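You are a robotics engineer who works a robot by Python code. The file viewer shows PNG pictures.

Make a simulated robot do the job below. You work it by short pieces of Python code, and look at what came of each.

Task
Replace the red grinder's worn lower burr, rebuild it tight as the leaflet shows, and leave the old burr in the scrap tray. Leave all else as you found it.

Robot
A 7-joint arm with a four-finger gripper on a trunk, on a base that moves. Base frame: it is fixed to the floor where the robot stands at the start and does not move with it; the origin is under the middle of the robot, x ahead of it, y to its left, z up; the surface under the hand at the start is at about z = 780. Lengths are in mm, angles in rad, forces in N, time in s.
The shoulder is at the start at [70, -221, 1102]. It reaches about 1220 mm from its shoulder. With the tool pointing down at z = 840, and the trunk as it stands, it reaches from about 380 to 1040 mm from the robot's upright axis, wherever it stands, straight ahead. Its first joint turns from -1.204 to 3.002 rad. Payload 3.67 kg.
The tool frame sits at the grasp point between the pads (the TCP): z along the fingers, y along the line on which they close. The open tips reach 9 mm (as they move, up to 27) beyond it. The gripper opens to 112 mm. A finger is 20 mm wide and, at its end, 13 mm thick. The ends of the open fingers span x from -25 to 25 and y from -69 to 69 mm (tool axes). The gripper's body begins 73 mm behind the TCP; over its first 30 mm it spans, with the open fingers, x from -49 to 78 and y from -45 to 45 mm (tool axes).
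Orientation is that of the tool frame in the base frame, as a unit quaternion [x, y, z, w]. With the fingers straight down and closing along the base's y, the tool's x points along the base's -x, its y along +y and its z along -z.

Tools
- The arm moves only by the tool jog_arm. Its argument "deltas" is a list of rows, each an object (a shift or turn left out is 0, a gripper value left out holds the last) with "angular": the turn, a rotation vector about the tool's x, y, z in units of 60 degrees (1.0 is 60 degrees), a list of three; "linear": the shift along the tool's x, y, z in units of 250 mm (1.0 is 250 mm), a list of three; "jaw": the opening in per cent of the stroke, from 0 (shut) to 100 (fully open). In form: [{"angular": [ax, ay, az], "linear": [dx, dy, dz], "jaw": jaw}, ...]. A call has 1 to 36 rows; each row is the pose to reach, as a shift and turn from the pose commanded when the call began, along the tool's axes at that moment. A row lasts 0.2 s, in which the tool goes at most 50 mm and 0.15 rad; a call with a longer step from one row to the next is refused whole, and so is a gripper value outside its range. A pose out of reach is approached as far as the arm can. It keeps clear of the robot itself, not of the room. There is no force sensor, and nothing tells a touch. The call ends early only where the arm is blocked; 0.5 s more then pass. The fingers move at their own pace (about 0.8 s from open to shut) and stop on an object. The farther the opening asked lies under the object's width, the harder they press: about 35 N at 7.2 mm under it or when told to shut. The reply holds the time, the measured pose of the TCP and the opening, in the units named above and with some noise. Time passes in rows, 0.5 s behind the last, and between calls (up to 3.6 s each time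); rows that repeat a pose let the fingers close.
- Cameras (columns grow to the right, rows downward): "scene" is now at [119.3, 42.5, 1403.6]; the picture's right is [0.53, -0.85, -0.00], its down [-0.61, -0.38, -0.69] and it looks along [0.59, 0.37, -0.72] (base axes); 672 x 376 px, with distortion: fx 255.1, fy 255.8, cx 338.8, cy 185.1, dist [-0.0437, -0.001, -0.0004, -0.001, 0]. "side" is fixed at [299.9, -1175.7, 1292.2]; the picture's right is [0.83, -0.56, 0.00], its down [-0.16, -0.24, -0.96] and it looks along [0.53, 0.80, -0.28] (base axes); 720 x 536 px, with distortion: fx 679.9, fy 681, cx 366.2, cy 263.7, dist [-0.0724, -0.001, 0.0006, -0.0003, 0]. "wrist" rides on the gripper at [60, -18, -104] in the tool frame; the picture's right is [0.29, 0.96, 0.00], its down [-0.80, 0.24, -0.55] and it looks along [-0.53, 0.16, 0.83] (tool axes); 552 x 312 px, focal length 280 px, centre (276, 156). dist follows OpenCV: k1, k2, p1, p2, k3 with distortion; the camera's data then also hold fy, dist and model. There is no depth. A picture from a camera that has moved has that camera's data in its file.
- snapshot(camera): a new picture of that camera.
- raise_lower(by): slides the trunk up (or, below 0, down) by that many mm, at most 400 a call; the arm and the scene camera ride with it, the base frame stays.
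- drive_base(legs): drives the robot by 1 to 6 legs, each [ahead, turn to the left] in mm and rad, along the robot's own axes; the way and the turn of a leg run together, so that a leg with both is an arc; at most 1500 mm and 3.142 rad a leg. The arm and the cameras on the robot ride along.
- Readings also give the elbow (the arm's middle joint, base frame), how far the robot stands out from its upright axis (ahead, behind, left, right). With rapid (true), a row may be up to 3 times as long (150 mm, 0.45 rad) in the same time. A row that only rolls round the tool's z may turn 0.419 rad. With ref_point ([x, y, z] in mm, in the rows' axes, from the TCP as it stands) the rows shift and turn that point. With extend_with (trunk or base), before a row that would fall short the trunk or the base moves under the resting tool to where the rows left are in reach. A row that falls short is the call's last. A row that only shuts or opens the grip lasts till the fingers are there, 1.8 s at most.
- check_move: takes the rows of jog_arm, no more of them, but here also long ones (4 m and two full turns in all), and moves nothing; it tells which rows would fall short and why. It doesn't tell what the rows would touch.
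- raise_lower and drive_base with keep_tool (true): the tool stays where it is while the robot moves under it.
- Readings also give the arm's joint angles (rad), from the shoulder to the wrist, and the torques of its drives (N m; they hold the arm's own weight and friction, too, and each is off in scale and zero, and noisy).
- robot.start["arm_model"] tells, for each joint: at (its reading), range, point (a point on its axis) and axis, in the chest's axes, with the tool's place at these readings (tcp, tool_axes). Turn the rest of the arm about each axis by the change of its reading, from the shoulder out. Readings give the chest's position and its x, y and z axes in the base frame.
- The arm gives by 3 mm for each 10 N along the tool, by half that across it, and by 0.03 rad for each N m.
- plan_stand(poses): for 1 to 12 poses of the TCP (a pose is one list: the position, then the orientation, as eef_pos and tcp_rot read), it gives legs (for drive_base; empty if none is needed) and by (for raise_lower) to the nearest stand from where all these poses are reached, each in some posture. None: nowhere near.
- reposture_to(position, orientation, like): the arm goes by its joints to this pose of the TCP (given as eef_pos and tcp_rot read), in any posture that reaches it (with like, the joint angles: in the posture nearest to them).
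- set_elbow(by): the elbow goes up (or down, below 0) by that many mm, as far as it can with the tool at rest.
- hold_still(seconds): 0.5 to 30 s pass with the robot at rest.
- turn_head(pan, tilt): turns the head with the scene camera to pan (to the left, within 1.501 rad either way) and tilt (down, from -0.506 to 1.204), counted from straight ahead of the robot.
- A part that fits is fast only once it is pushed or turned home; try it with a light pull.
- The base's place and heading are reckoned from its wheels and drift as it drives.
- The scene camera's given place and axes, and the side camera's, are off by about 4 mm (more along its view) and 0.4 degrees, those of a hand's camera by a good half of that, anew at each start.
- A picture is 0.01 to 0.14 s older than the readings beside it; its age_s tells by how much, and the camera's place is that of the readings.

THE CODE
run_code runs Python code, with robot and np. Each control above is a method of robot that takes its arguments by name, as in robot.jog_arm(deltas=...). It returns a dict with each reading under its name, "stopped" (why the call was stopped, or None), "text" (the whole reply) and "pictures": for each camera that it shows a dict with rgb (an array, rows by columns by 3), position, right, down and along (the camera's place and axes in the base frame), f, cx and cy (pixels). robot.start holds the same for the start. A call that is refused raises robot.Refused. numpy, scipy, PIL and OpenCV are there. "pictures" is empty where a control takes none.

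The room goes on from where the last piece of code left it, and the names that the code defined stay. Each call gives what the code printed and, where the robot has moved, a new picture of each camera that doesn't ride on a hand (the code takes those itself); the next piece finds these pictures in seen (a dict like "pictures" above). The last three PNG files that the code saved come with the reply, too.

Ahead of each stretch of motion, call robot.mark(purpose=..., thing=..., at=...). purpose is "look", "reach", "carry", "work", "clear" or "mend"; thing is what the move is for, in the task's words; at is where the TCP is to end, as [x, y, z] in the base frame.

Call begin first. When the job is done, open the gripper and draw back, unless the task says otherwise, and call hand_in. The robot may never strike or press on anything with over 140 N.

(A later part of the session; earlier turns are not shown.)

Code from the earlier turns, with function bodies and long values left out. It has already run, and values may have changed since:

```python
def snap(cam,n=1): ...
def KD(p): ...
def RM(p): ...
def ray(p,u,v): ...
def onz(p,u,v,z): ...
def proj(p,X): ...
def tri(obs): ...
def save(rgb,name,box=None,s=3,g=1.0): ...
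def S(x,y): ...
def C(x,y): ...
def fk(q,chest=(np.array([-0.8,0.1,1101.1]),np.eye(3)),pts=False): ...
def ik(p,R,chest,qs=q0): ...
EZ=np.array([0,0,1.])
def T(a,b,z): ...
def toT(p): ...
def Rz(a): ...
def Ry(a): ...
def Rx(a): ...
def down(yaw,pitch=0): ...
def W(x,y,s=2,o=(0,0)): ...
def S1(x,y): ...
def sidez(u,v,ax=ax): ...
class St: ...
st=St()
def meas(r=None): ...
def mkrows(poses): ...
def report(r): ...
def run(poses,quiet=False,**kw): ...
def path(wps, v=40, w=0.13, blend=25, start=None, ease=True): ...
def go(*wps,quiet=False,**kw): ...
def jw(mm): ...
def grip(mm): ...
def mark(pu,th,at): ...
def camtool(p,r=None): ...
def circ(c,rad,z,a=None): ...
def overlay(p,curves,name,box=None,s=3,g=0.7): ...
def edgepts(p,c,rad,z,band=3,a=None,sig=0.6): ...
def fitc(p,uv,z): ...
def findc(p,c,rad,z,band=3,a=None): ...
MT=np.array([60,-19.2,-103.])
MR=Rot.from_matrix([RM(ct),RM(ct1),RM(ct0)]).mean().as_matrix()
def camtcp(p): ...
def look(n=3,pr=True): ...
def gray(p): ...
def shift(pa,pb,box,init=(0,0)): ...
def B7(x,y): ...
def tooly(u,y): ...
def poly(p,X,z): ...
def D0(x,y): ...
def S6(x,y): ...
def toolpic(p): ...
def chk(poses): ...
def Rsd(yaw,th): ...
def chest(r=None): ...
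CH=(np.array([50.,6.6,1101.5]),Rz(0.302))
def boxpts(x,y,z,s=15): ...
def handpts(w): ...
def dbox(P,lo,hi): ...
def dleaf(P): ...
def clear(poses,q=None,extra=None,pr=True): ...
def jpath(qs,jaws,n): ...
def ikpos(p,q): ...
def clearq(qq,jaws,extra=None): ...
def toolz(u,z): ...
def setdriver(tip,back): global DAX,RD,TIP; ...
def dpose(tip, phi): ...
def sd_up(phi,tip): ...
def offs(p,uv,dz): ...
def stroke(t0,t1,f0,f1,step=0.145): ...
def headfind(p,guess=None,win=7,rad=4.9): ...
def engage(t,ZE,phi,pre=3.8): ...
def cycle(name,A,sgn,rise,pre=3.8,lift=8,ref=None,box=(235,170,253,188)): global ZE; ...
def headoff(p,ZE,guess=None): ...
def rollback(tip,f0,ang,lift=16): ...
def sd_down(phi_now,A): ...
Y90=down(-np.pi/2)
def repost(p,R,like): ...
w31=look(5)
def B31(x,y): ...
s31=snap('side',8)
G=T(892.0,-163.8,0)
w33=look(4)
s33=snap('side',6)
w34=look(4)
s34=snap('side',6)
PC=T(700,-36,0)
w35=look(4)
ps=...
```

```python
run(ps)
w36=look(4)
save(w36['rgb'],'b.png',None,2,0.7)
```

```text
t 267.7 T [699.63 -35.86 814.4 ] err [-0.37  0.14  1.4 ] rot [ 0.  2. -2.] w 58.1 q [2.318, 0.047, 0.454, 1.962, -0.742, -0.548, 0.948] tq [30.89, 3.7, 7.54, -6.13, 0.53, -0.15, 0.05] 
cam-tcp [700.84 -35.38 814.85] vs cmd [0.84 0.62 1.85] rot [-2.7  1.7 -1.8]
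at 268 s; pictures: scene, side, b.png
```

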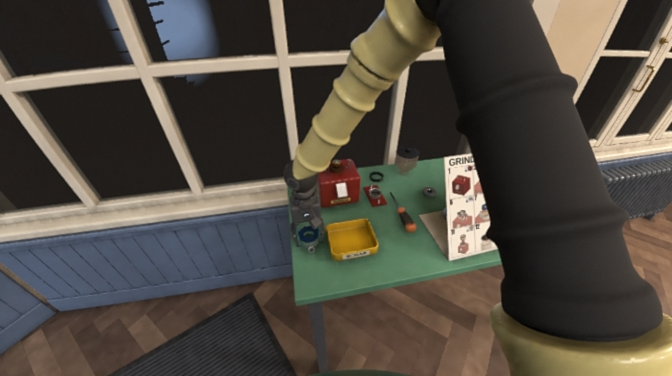

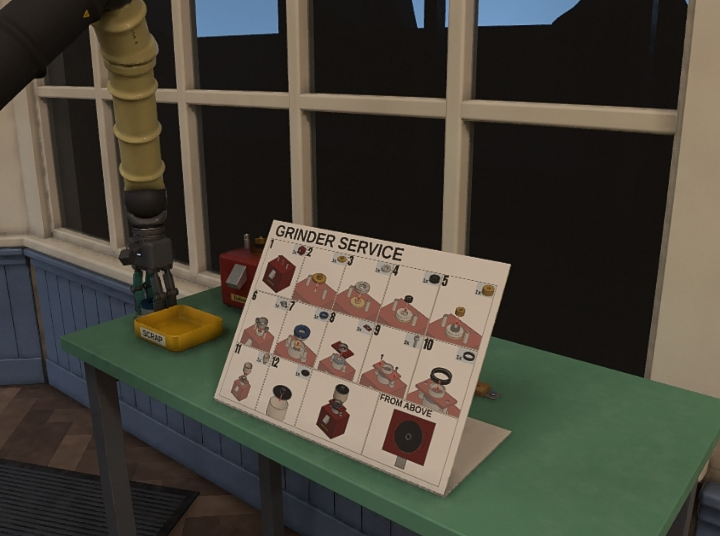

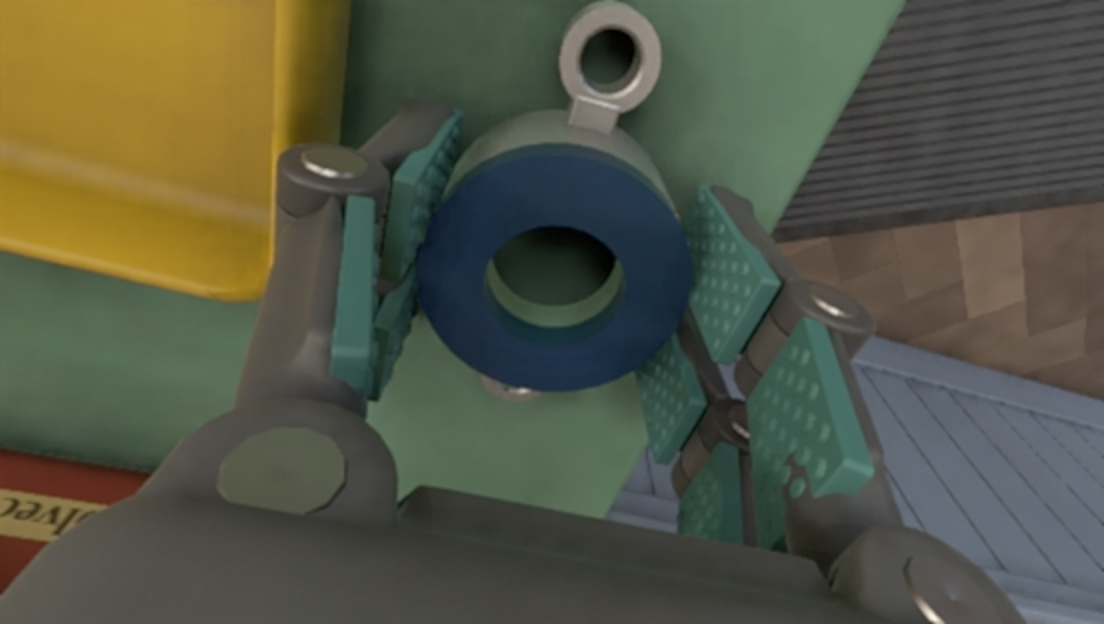

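```python
CHAM_put=st.p.copy();CHAM_put[2]=814.5
mark('clear','chamber with the blue upper burr',PC+EZ*880)
run([(CHAM_put,st.R,jw(70))],quiet=True)
mark('reach','brass nut',G+EZ*948)
ps=path([(PC+EZ*860,None,jw(72),25),(T(730,-50,950),down(-0.1),None),(G+EZ*992,Y90,jw(38)),(G+EZ*978,None,None,15)],w=0.14)
clear(ps[2:]);run(ps)
w37=look(5);s37=snap('side',8);c37=snap('scene',8)
save(w37['rgb'],'b.png',(170,0,400,200),5,0.65)
save(s37['rgb'],'a.png',(232,222,282,267),20,0.6)
save(c37['rgb'],'c.png',(312,140,362,185),18,0.7)
print(st.r['text'])
```

```text
{'leaf': 264, 'table': 74, 'body': 36, 'top': 13, 'hopper': 240, 'tray': 40, 'ikerr': 0} q end [ 2.4   0.04  0.18  1.5  -0.19 -0.92  1.79]
t 272.8 T [ 891.22 -164.73  978.7 ] err [-0.78 -0.93  0.7 ] rot [ 0.  0. -2.] w 38.1 q [2.402, 0.028, 0.175, 1.501, -0.175, -0.92, 1.782] tq [38.09, 1.98, 3.46, -15.99, 0.11, -0.11, -0.02] 
cam-tcp [ 893.42 -162.64  978.13] vs cmd [1.42 1.16 0.13] rot [-1.5  3.1 -2.2]
time_s: 272.8
eef_pos: [899.1, 114.1, 978.7]
tcp_rot: [0.591, 0.807, 0.0, 0.0]
gripper_width: 38.1
joint angles: [2.402, 0.028, 0.175, 1.501, -0.175, -0.92, 1.782]
joint torques: [38.09, 1.98, 3.46, -15.99, 0.11, -0.11, -0.02]
elbow: [547.3, -78.8, 1462.9]
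joints allow a turn about the tool's z of: [1.571, -5.411]
trunk travel left (down, up): [-550.0, 290.0]
robot x, y, heading: [48.1, 7.0, 0.306]
stands out: [904.0, 280.0, 300.0, 300.0]
chest position: [50.5, 8.2, 1102.6]
chest axes: [[0.9548, 0.2973, -0.0001], [-0.2973, 0.9548, 0.0001], [0.0001, -0.0001, 1.0]]
head pan, tilt: [-0.201, 0.682]
at 273 s; pictures: scene, side, b.png, a.png, c.png
```

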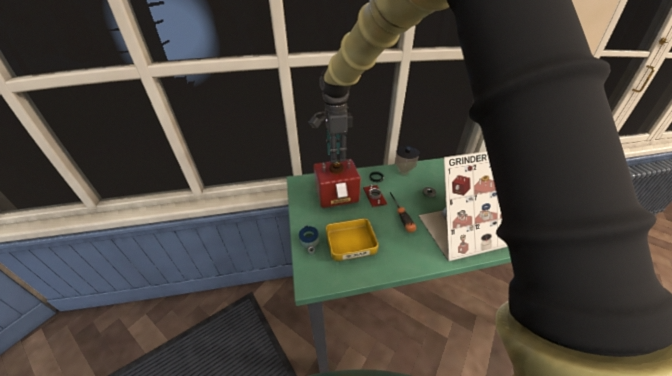

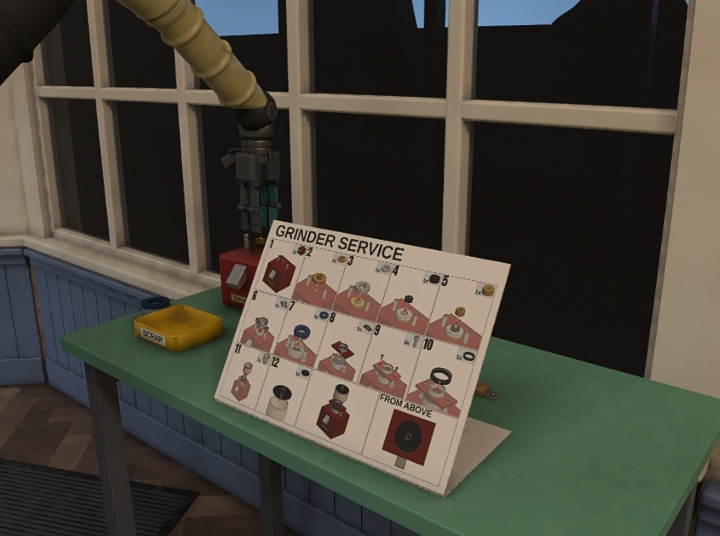

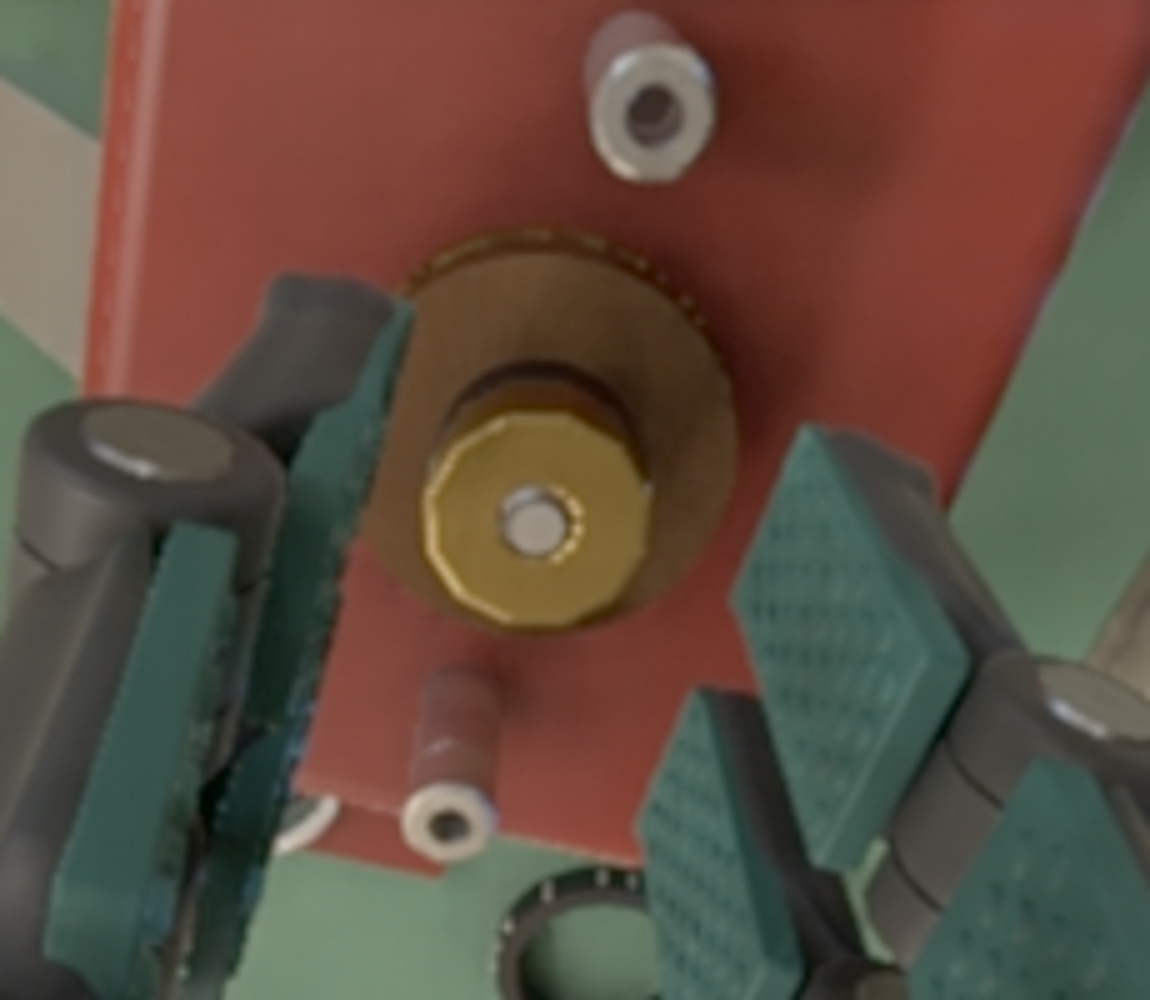

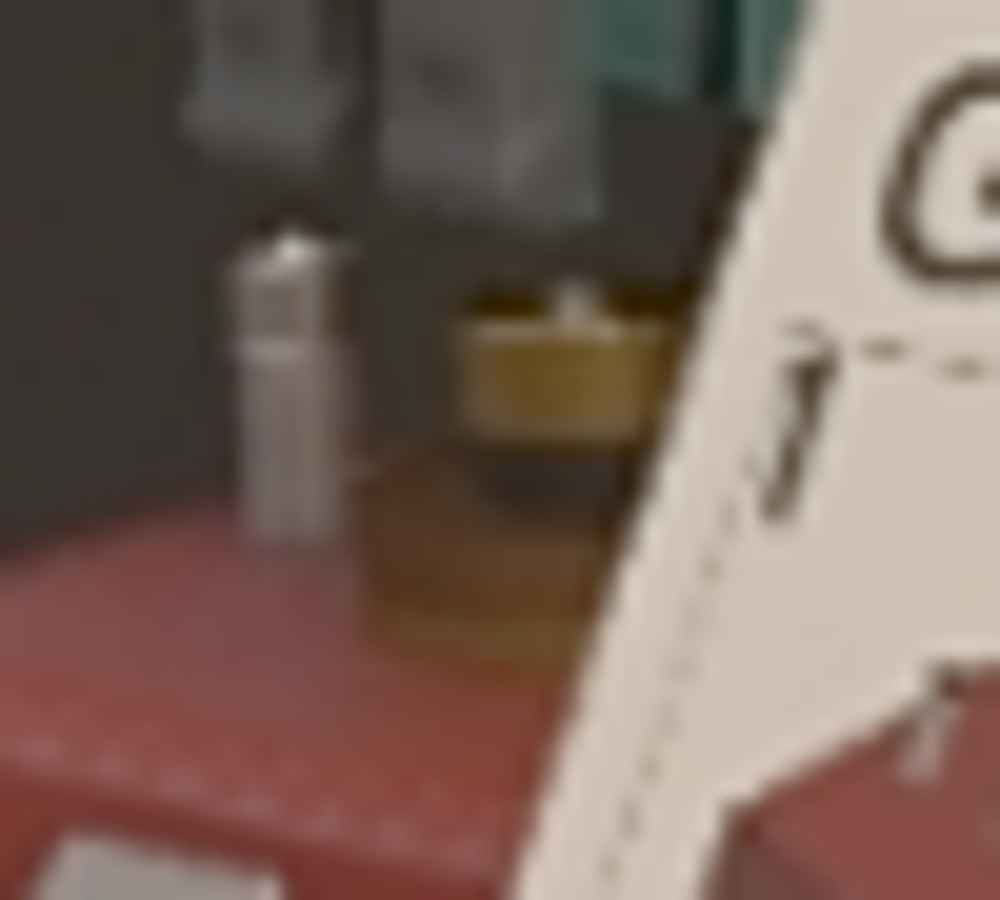

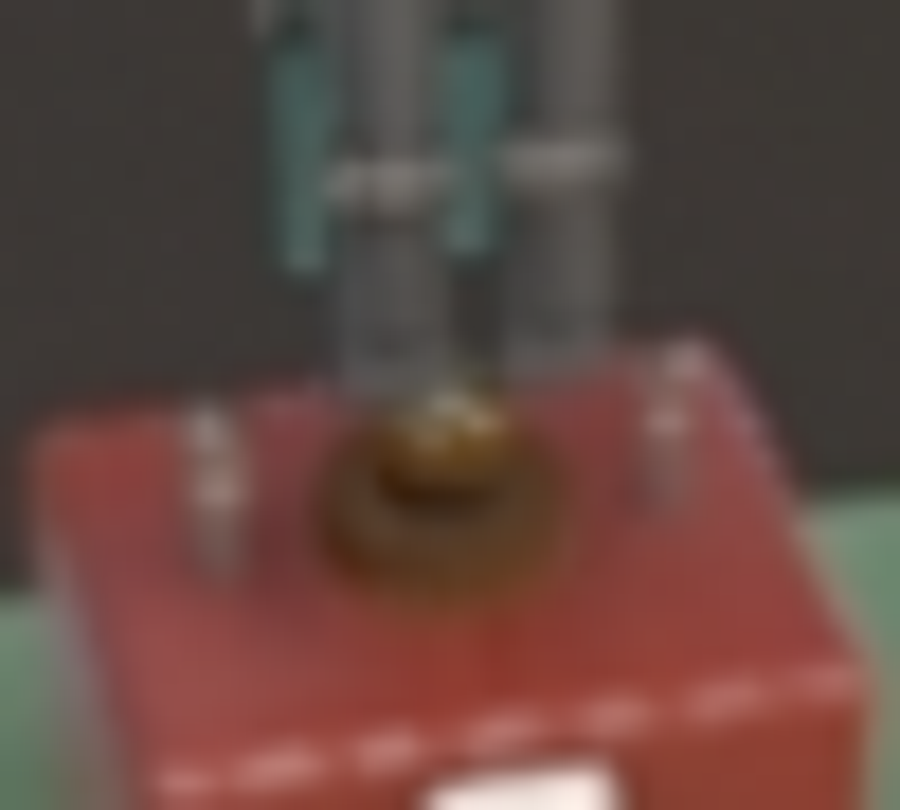

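```python
def B37(x,y): return W(x,y,5,(170,0))
for nm,g,rad,z in (('nut',G,13,931.5),('shaft',G,4,931.5),('burr',G,25,912),('postL',onz(w37,*B37(652,113),932),6,932),('postR',onz(w37,*B37(449,822),932),6,932)):
    c,rad,e=findc(w37,g,rad,z,2);print(nm,toT(c),round(rad,2),round(e,2))
GN=T(891.6,-164.0,0)
go((GN+EZ*948.5,None,jw(36),12))
w38=look(4)
grip(15)
w39=look(4);s39=snap('side',6)
mark('work','brass nut',GN+EZ*949)
def spin(ang,dz=0,step=0.4):
    n=int(np.ceil(abs(ang)/step));p,R=st.p.copy(),st.R.copy()
    return [(p+EZ*dz*i/n,R@Rz(ang*i/n),st.jaw) for i in range(1,n+1)]
run(spin(-0.3,0,0.1))
w40=look(4);s40=snap('side',6)
print('body',shift(s39,s40,(217,252,250,300))*2.1)
save(np.concatenate([w39['rgb'][:240,130:430],w40['rgb'][:240,130:430]],1),'b.png',None,2.4,0.65)
```

```text
nut [ 893.12 -163.92  931.5 ] 13.01 0.14
shaft [ 892.91 -163.44  931.5 ] 3.97 0.12
burr [ 893.36 -163.5   912.  ] 24.89 0.08
postL [ 891.6 -119.8  932. ] 6.03 0.11
postR [ 894.09 -207.02  932.  ] 6.12 0.09
t 273.8 T [ 892.03 -164.15  947.5 ] err [ 0.43 -0.15 -1.  ] rot [ 0.  3. -2.] w 36.0 q [2.367, 0.03, 0.176, 1.504, -0.187, -0.883, 1.791] tq [38.75, 1.45, 3.36, -15.79, 0.3, -0.06, -0.04] 
cam-tcp [ 893.49 -162.88  948.76] vs cmd [1.89 1.12 0.26] rot [-0.7  4.2 -0.8]
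t 274.4 T [ 891.24 -164.    947.4 ] err [-0.36  0.   -1.1 ] rot [-0.  7.  0.] w 23.7 q [2.367, 0.03, 0.176, 1.506, -0.187, -0.885, 1.789] tq [39.22, 2.5, 3.05, -18.72, -0.29, 0.98, -0.05] 
cam-tcp [ 892.48 -163.68  947.72] vs cmd [ 0.88  0.32 -0.78] rot [ 2.2  8.2 -1.4]
t 275.4 T [ 891.33 -163.71  947.4 ] err [-0.27  0.29 -1.1 ] rot [-3.  3. -9.] w 23.7 q [2.356, 0.079, 0.236, 1.508, -0.288, -0.897, 1.571] tq [39.88, 1.94, 4.94, -18.35, -0.66, 0.52, -0.29] 
cam-tcp [ 892.53 -163.15  948.06] vs cmd [ 0.93  0.85 -0.44] rot [ -3.8   6.7 -11.9]
body [-0.01 -0.02]
at 275 s; pictures: scene, side, b.png
```

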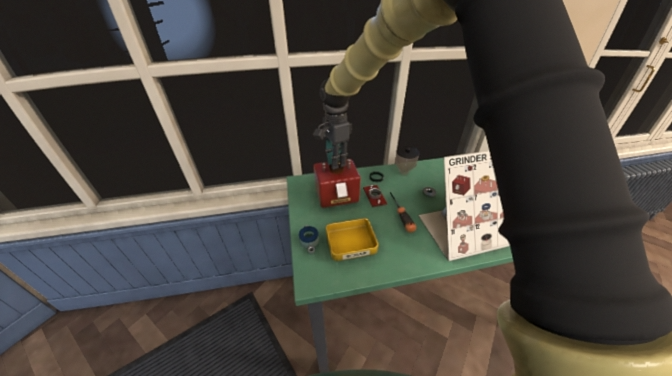

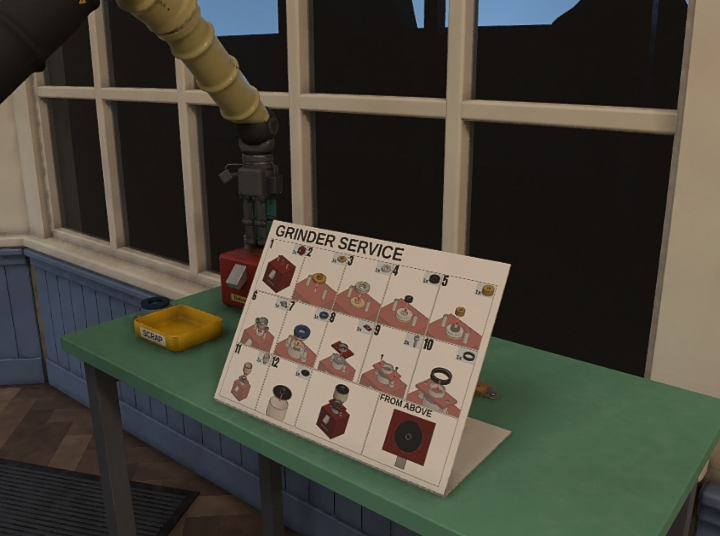

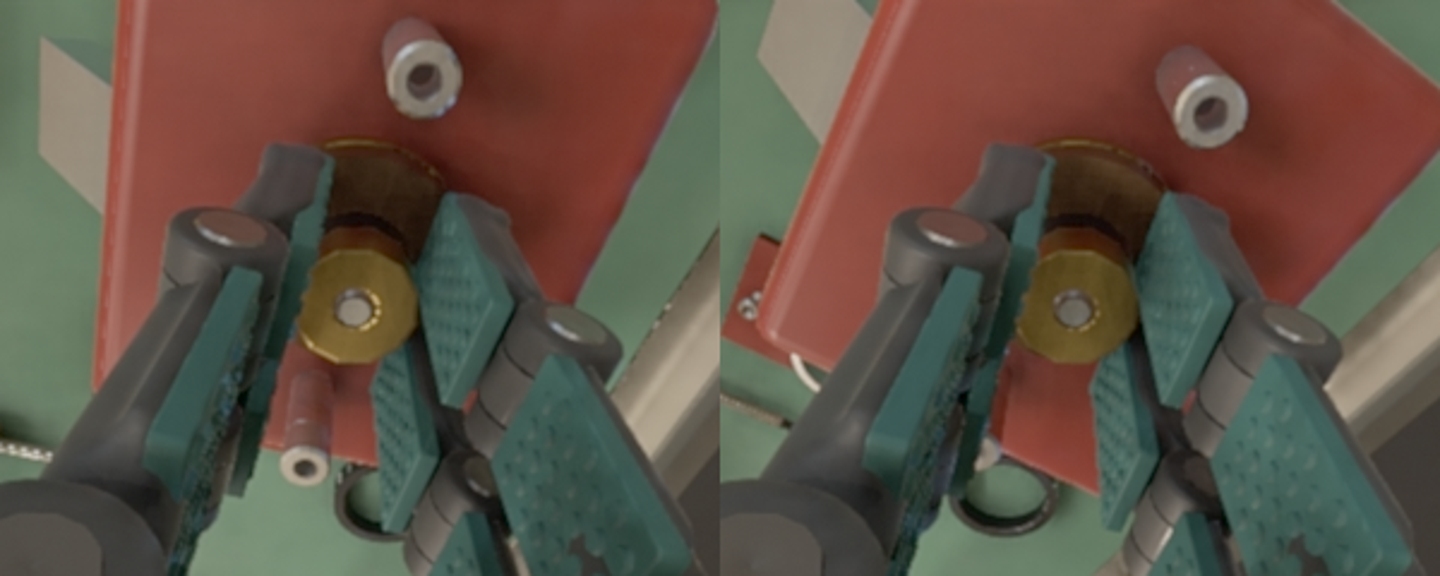

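```python
save(np.concatenate([w39['rgb'][90:160,245:315],w40['rgb'][90:160,245:315]],1),'a.png',None,9,0.65)
GN=T(890.6,-163.9,0)
def ny(yaw,z,j=None): return (GN+EZ*z,down(yaw),st.jaw if j is None else j)
def turn(y0,y1,z0,z1,step=0.3,j=None):
    # the height is set in the first row, the rest only rolls
    n=int(np.ceil(abs(y1-y0)/step));return [ny(y0+(y1-y0)*i/n,z1,j) for i in range(1,n+1)]
y=-np.pi/2+0.3
run([ny(y+0.14,948.6)]+turn(y+0.14,-0.5,948.6,948.6,0.2))
run(turn(-0.5,np.pi/2,948.6,948.6,0.3))
w41=look(4);s41=snap('side',6)
print('body',shift(s39,s41,(217,252,250,300))*2.1)
save(w41['rgb'][:240,130:430],'b.png',None,3.5,0.65)
```

```text
t 276.7 T [ 890.62 -162.33  947.9 ] err [ 0.02  1.57 -0.7 ] rot [-4. -5. -1.] w 23.7 q [2.323, 0.199, 0.384, 1.515, -0.522, -0.941, 0.953] tq [39.47, -1.42, 9.65, -14.07, 0.18, -0.7, 0.05] 
t 278.5 T [ 890.23 -161.89  948.4 ] err [-0.37  2.01 -0.2 ] rot [-5. -4.  5.] w 23.7 q [2.159, 0.44, 0.766, 1.515, -0.963, -1.15, -0.859] tq [39.98, -4.68, 16.95, -11.49, -0.04, -0.27, 0.01] 
cam-tcp [ 890.77 -163.95  948.43] vs cmd [ 0.17 -0.05 -0.17] rot [-2.9 -5.1  2.4]
body [-0.03 -0.02]
at 278 s; pictures: scene, side, a.png, b.png
```

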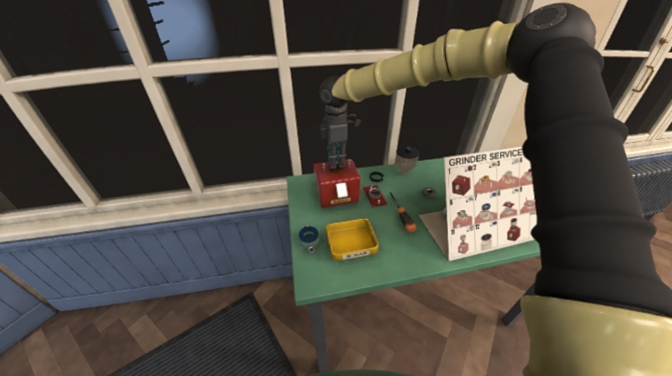

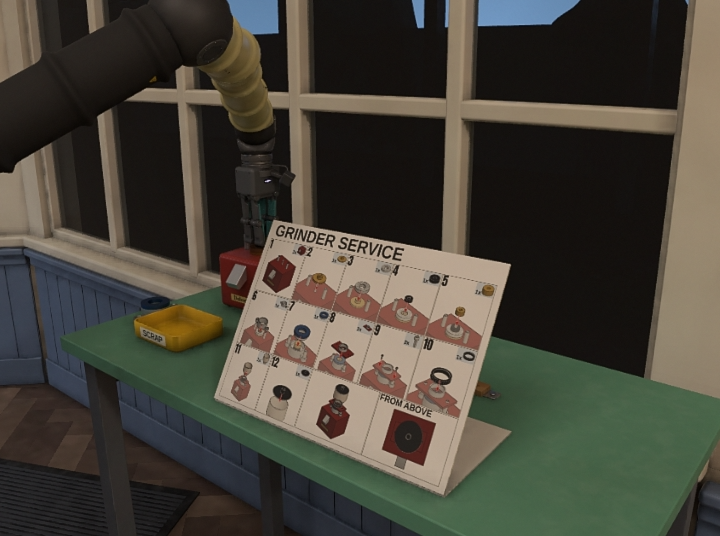

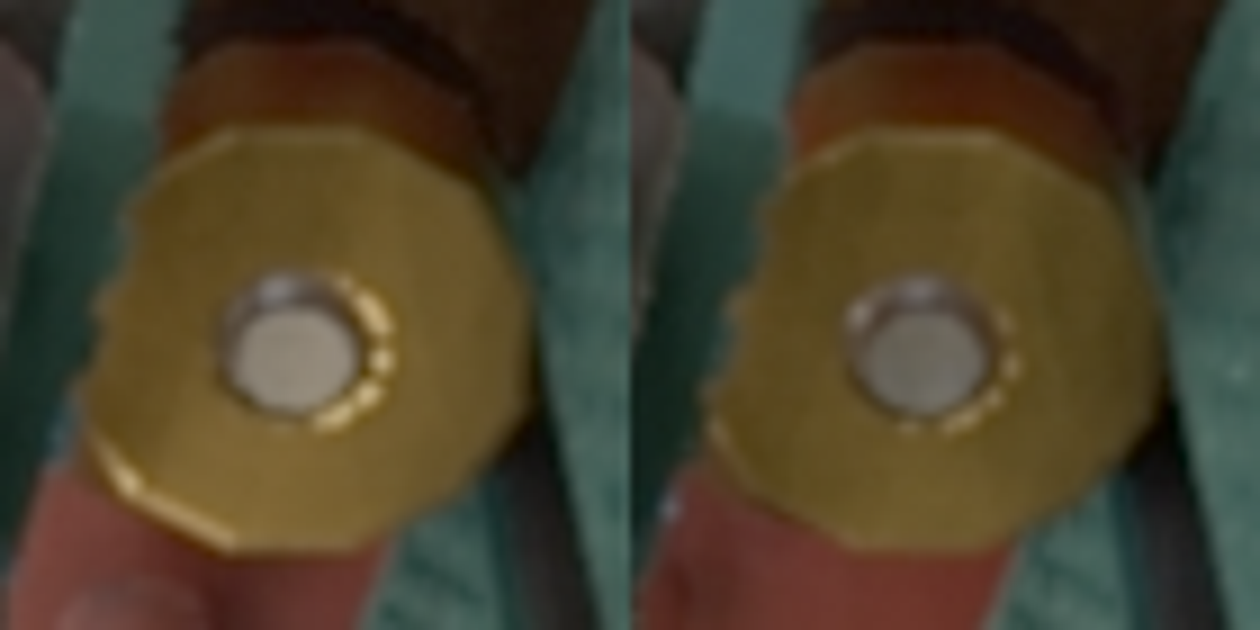

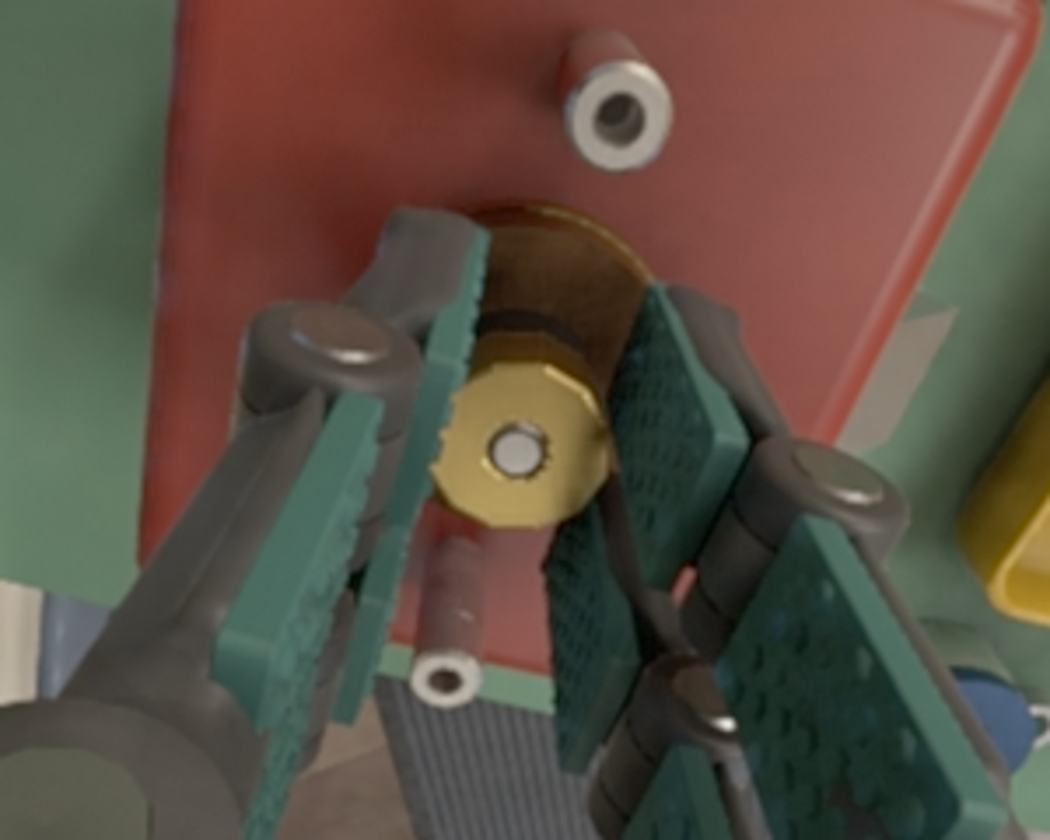

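```python
YA=-np.pi+0.15;YB=np.pi+0.15
run([ny(np.pi/2+0.14,949.3)]+turn(np.pi/2+0.14,YB,949.3,949.3,0.4))
w42=look(4);s42=snap('side',8)
ZN=949.0
def nutcycle(sgn,rise,zgrip=None,open_=35,stop=None):
    # sgn -1 unscrews (anticlockwise), +1 tightens
    global ZN
    ya,yb=(YA,YB) if sgn<0 else (YB,YA)
    zu=max(ZN+6,963.5)
    mark('work','brass nut',GN+EZ*ZN)
    ps=[ny(yb,st.p[2],jw(open_)),ny(yb,ZN+5,jw(open_)),ny(yb,zu,jw(open_))]+turn(yb,ya,zu,zu,0.41,jw(open_))+[ny(ya,(zu+ZN)/2,jw(open_)),ny(ya,ZN,jw(open_)),ny(ya,ZN,jw(15))]
    run(ps,quiet=True)
    wa=look(3,False);sa=snap('side',6)
    if stop: return wa,sa
    y1=ya-sgn*0.14
    run([ny(y1,ZN+rise*0.7)]+turn(y1,yb,0,ZN+rise*0.7,0.41));ZN+=rise
    wb=look(3,False);sb=snap('side',8)
    NL.append((wa,sa,wb,sb));return wa,sa,wb,sb
NL=[]
chk([ny(YB,963.5)]+turn(YB,YA,0,963.5,0.41))
o=nutcycle(-1,1.25)
GB=(236,165,280,200)
print('hand rise in stroke',shift(o[1],o[3],GB)*2.1,'body',shift(s39,o[3],(217,252,250,300))*2.1)
save(np.concatenate([x['rgb'][80:170,240:320] for x in (w42,o[0],o[2])],1),'a.png',None,6,0.65)
save(np.concatenate([x['rgb'][205:265,232:282] for x in (s42,o[1],o[3])],1),'b.png',None,9,0.6)
```

```text
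t 279.9 T [ 890.41 -163.63  948.4 ] err [-0.19  0.27 -0.9 ] rot [ 4. -2.  1.] w 23.7 q [2.033, 0.536, 0.993, 1.515, -1.143, -1.286, -2.498] tq [39.17, -8.9, 24.08, -6.38, 1.49, 0.16, -0.05] 
cam-tcp [ 891.82 -164.21  949.55] vs cmd [ 1.22 -0.31  0.25] rot [ 1.8 -3.5  0.3]
every row is in reach
t 288.7 T [ 890.49 -162.39  949.4 ] err [-0.11  1.51 -0.48] rot [ 6. -2.  3.] w 23.3 q [2.023, 0.541, 1.011, 1.513, -1.154, -1.297, -2.496] tq [38.63, -2.67, 19.91, -8.14, 0.0, -0.51, 0.08] 
hand rise in stroke [-0.33 -1.48] body [-0.04 -0.05]
at 289 s; pictures: scene, side, a.png, b.png
```

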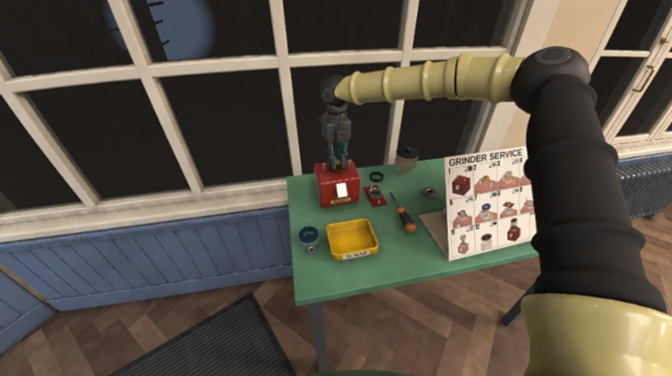

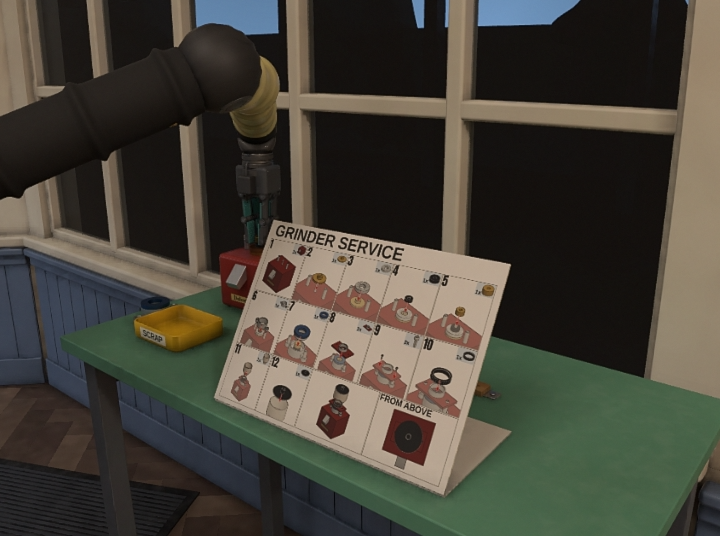

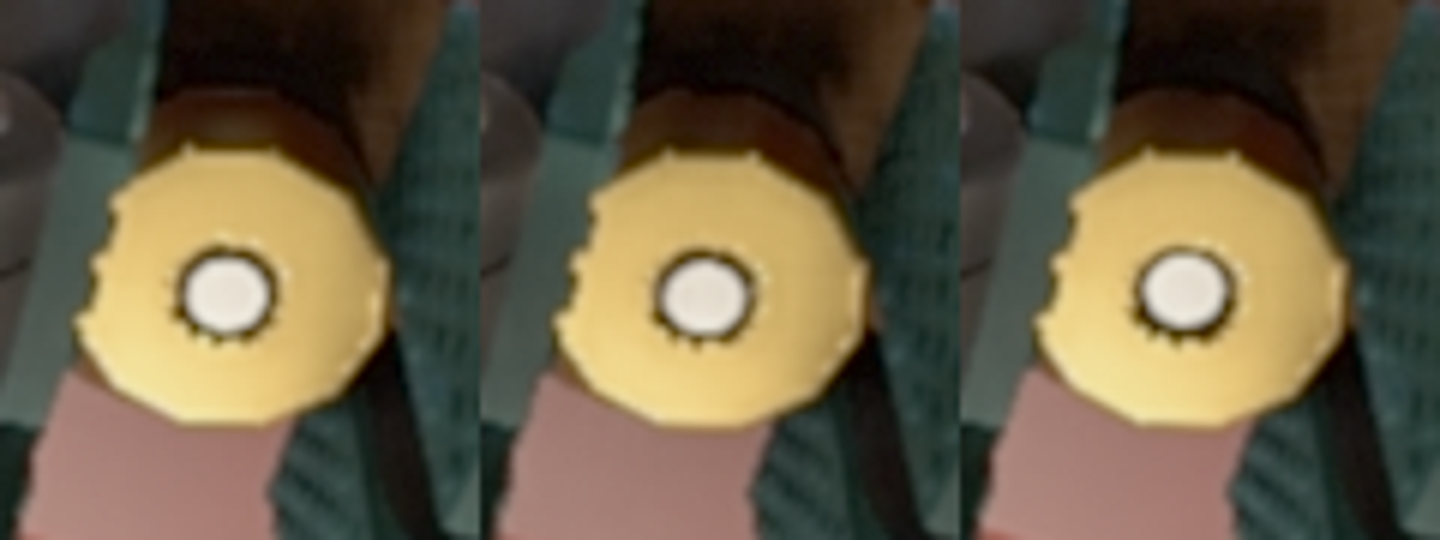

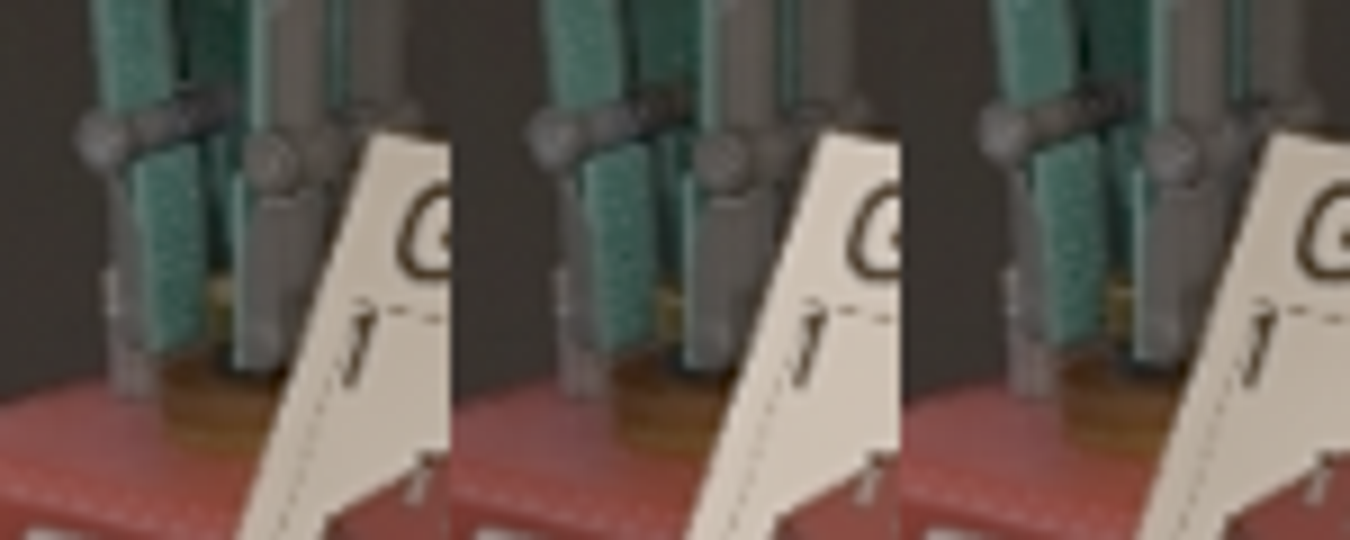

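```python
def nutcycle(sgn,rise,bias=0.,open_=35,stop=None):
    global ZN
    ya,yb=(YA,YB) if sgn<0 else (YB,YA)
    zu=max(ZN+9,963.5)
    mark('work','brass nut',GN+EZ*ZN)
    ps=[ny(yb,min(st.p[2],ZN+0.5),jw(open_)),ny(yb,ZN+6,jw(open_)),ny(yb,zu,jw(open_))]+turn(yb,ya,zu,zu,0.41,jw(open_))+[ny(ya,(zu+ZN)/2,jw(open_)),ny(ya,ZN,jw(open_)),ny(ya,ZN,jw(15))]
    run(ps,quiet=True)
    wa=look(3,False);sa=snap('side',6)
    if stop: return wa,sa
    y1=ya-sgn*0.14;z=ZN+rise*0.7+bias
    run([ny(y1,z)]+turn(y1,yb,0,z,0.41));ZN+=rise
    wb=look(3,False);sb=snap('side',8)
    NL.append((wa,sa,wb,sb));return wa,sa,wb,sb
ZN=951.0;nturn=1.8
for i in range(4):
    o=nutcycle(-1,1.25,2.8);nturn+=1
    h=-shift(o[1],o[3],GB,(0,-0.7))[1]*2.1;print('turns',nturn,'hand rise',h.round(2),'body',shift(s39,o[3],(217,252,250,300))*2.1)
    if h>2.2 or h<0.6: break
save(np.concatenate([x[2]['rgb'][80:170,240:320] for x in NL[-3:]],1),'a.png',None,6,0.65)
save(np.concatenate([x[3]['rgb'][205:265,232:282] for x in NL[-3:]],1),'b.png',None,9,0.6)
```

```text
t 298.6 T [ 890.83 -163.97  950.2 ] err [ 0.23 -0.07 -4.47] rot [ 2. -2.  1.] w 23.3 q [2.028, 0.539, 1.007, 1.513, -1.148, -1.299, -2.496] tq [47.77, -1.26, 27.43, -13.68, -1.49, 0.04, 0.01] 
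turns 2.8 hand rise 1.22 body [-0.03 -0.01]
t 307.9 T [ 890.1  -161.64  953.3 ] err [-0.5   2.26 -2.62] rot [ 2. -2.  5.] w 22.9 q [2.023, 0.543, 1.019, 1.515, -1.159, -1.307, -2.494] tq [44.91, -3.67, 25.4, -12.41, -0.78, -0.2, -0.12] 
turns 3.8 hand rise 1.0 body [-0.02  0.  ]
t 316.5 T [ 889.21 -164.09  958.2 ] err [-1.39 -0.19  1.03] rot [6. 2. 3.] w 24.0 q [2.025, 0.546, 1.025, 1.511, -1.152, -1.314, -2.499] tq [40.62, -2.75, 21.5, -9.49, -0.83, -0.32, -0.15] 
turns 4.8 hand rise 4.0 body [-0.03 -0.05]
at 316 s; pictures: scene, side, a.png, b.png
```

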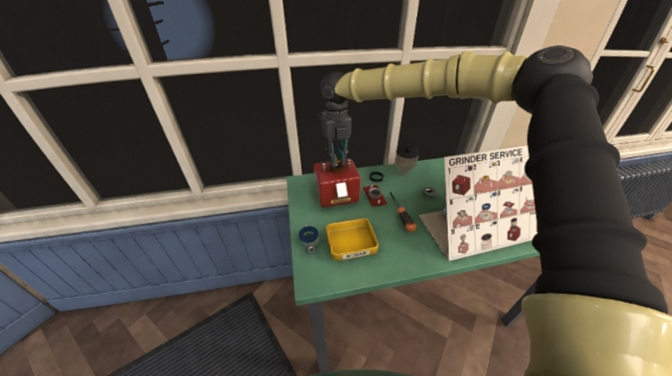

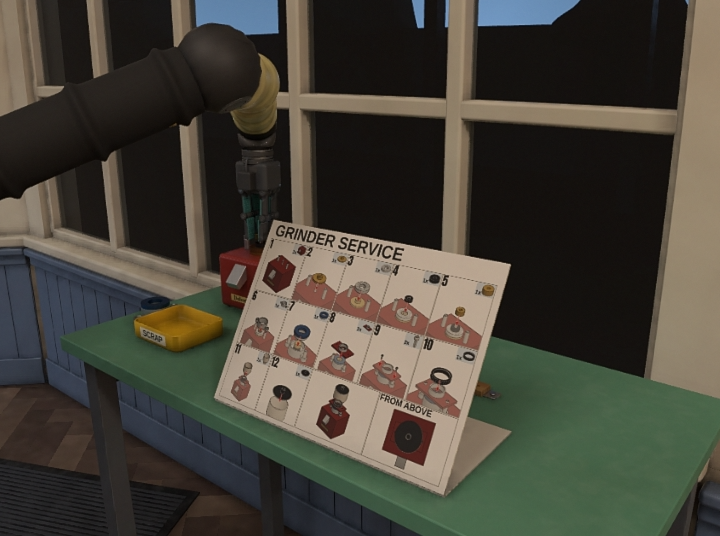

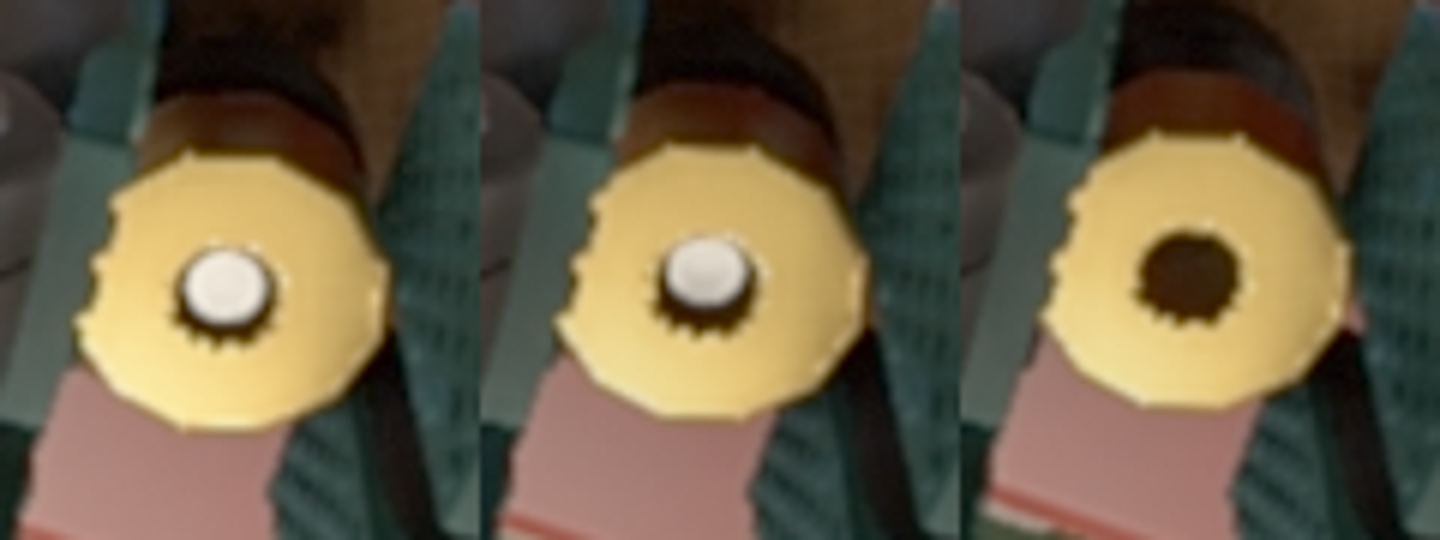

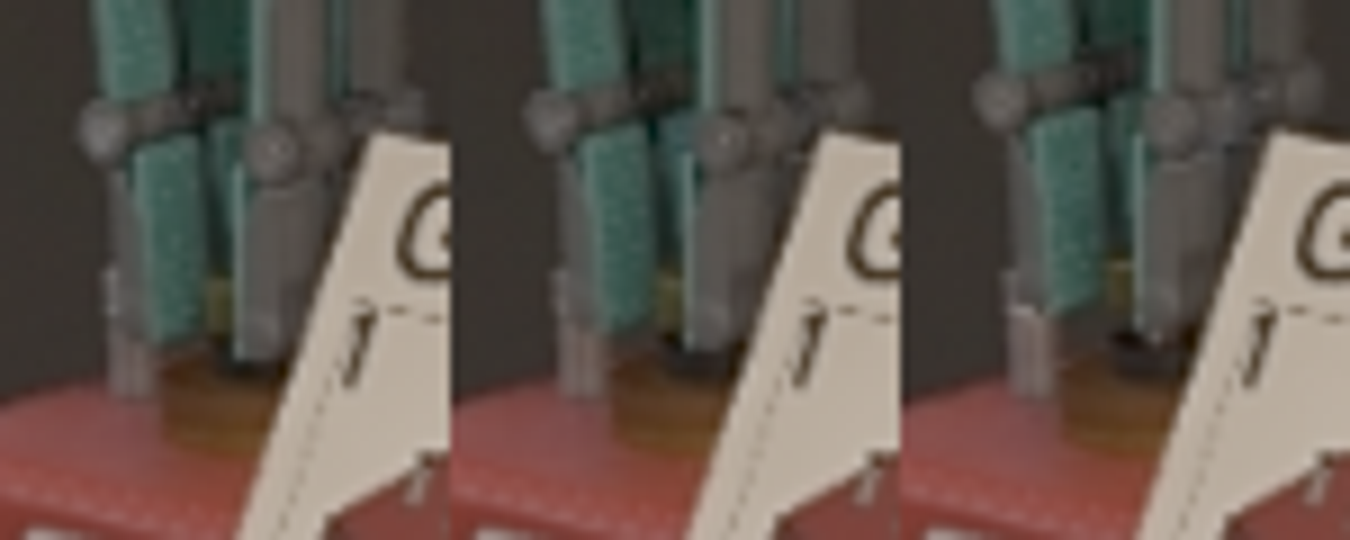

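```python
def intool(p):
    q=dict(p);q.update(position=np.array([0,0,0.])+down(0)@MT,right=down(0)@MR[0],down=down(0)@MR[1],along=down(0)@MR[2]);return q
def held(p,rad,ztool,band=2,a=None,c=(0,0)):
    c,r_,e=findc(intool(p),down(0)@np.array([c[0],c[1],0]),rad,-ztool,band,a);return down(0).T@c,round(r_,2),round(e,2)
aa=np.r_[np.linspace(-0.9,0.9,20),np.linspace(np.pi-0.9,np.pi+0.9,20)]
for w_ in (w39,NL[-1][2]): print([held(w_,13,z,2.5,aa) for z in (16,19)])
PN=T(670,-290,0);YN=2.3
ps=path([(GN+EZ*972,None,None,10),(GN+EZ*985,None,None,25),(T(760,-260,960),down(2.7),None),(PN+EZ*880,down(YN),None),(PN+EZ*820,None,None,25),(PN+EZ*808,None,None,6)],w=0.14)
qs=clear(ps[2:]);print(toT(fk(qs[-1],CH,True)[3]),len(ps))
```

```text
[(array([-0.47, -0.33, 16.  ]), np.float64(12.83), np.float64(0.1)), (array([-1.99,  0.17, 19.  ]), np.float64(13.15), np.float64(0.1))]
[(array([ 0.97, -0.33, 16.  ]), np.float64(12.15), np.float64(0.1)), (array([-0.53,  0.14, 19.  ]), np.float64(12.46), np.float64(0.11))]
{'leaf': 36, 'table': 1, 'body': 34, 'top': 16, 'hopper': 197, 'tray': 18, 'ikerr': 0} q end [ 2.14  0.91  0.7   2.11 -1.46 -1.06 -1.29]
[ 415.93 -627.92 1259.7 ] 15
at 316 s; pictures: none, as the robot has not moved
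```

```python
mark('carry','brass nut',PN+EZ*809)
ps=path([(GN+EZ*972,None,None,10),(GN+EZ*985,None,None,25),(T(760,-255,960),down(2.7),None),(PN+EZ*880,down(YN),None),(PN+EZ*820,None,None,25),(PN+EZ*808.5,None,None,6)],w=0.14)
run(ps);print(toT(np.array(st.r['elbow'])))
w43=look(3)
NUT_put=(st.p.copy(),st.R.copy())
mark('clear','brass nut',PN+EZ*880)
run([(st.p,st.R,jw(36))],quiet=True)
mark('reach','black spacer',GN+EZ*940)
ps=path([(PN+EZ*840,None,jw(38),25),(PN+EZ*890,None,None),(T(760,-255,965),down(2.0),None),(GN+EZ*985,down(np.pi/2),jw(36)),(GN+EZ*972,None,None,15)],w=0.14)
clear(ps[2:]);run(ps)
w44=look(5);s44=snap('side',8)
save(w44['rgb'],'b.png',(170,0,400,200),5,0.65)
save(s44['rgb'],'a.png',(232,222,282,267),20,0.6)
save(w43['rgb'],'c.png',None,1.6,0.7)
```

```text
t 320.5 T [ 670.38 -291.26  808.9 ] err [ 0.38 -1.26  0.4 ] rot [6. 1. 2.] w 24.0 q [2.135, 0.915, 0.705, 2.107, -1.463, -1.063, -1.292] tq [29.26, -14.97, 20.6, -2.91, 0.25, -0.09, 0.01] 
[ 418.43 -629.67 1258.2 ]
cam-tcp [ 670.02 -292.74  807.74] vs cmd [ 0.02 -2.74 -0.76] rot [ 4.3 -1.7 -1.2]
{'leaf': 62, 'table': 74, 'body': 37, 'top': 11, 'hopper': 201, 'tray': 41, 'ikerr': 0} q end [ 2.13  0.49  0.87  1.5  -1.03 -1.24 -0.83]
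t 324.0 T [ 890.67 -161.82  972.  ] err [ 0.07  2.08 -0.  ] rot [4. 1. 2.] w 36.7 q [2.129, 0.482, 0.869, 1.503, -1.018, -1.237, -0.831] tq [39.56, -5.39, 20.92, -10.27, 0.17, -0.24, -0.19] 
cam-tcp [ 890.66 -161.04  973.26] vs cmd [0.06 2.86 1.26] rot [3.7 2.  2. ]
at 324 s; pictures: scene, side, b.png, a.png, c.png
```

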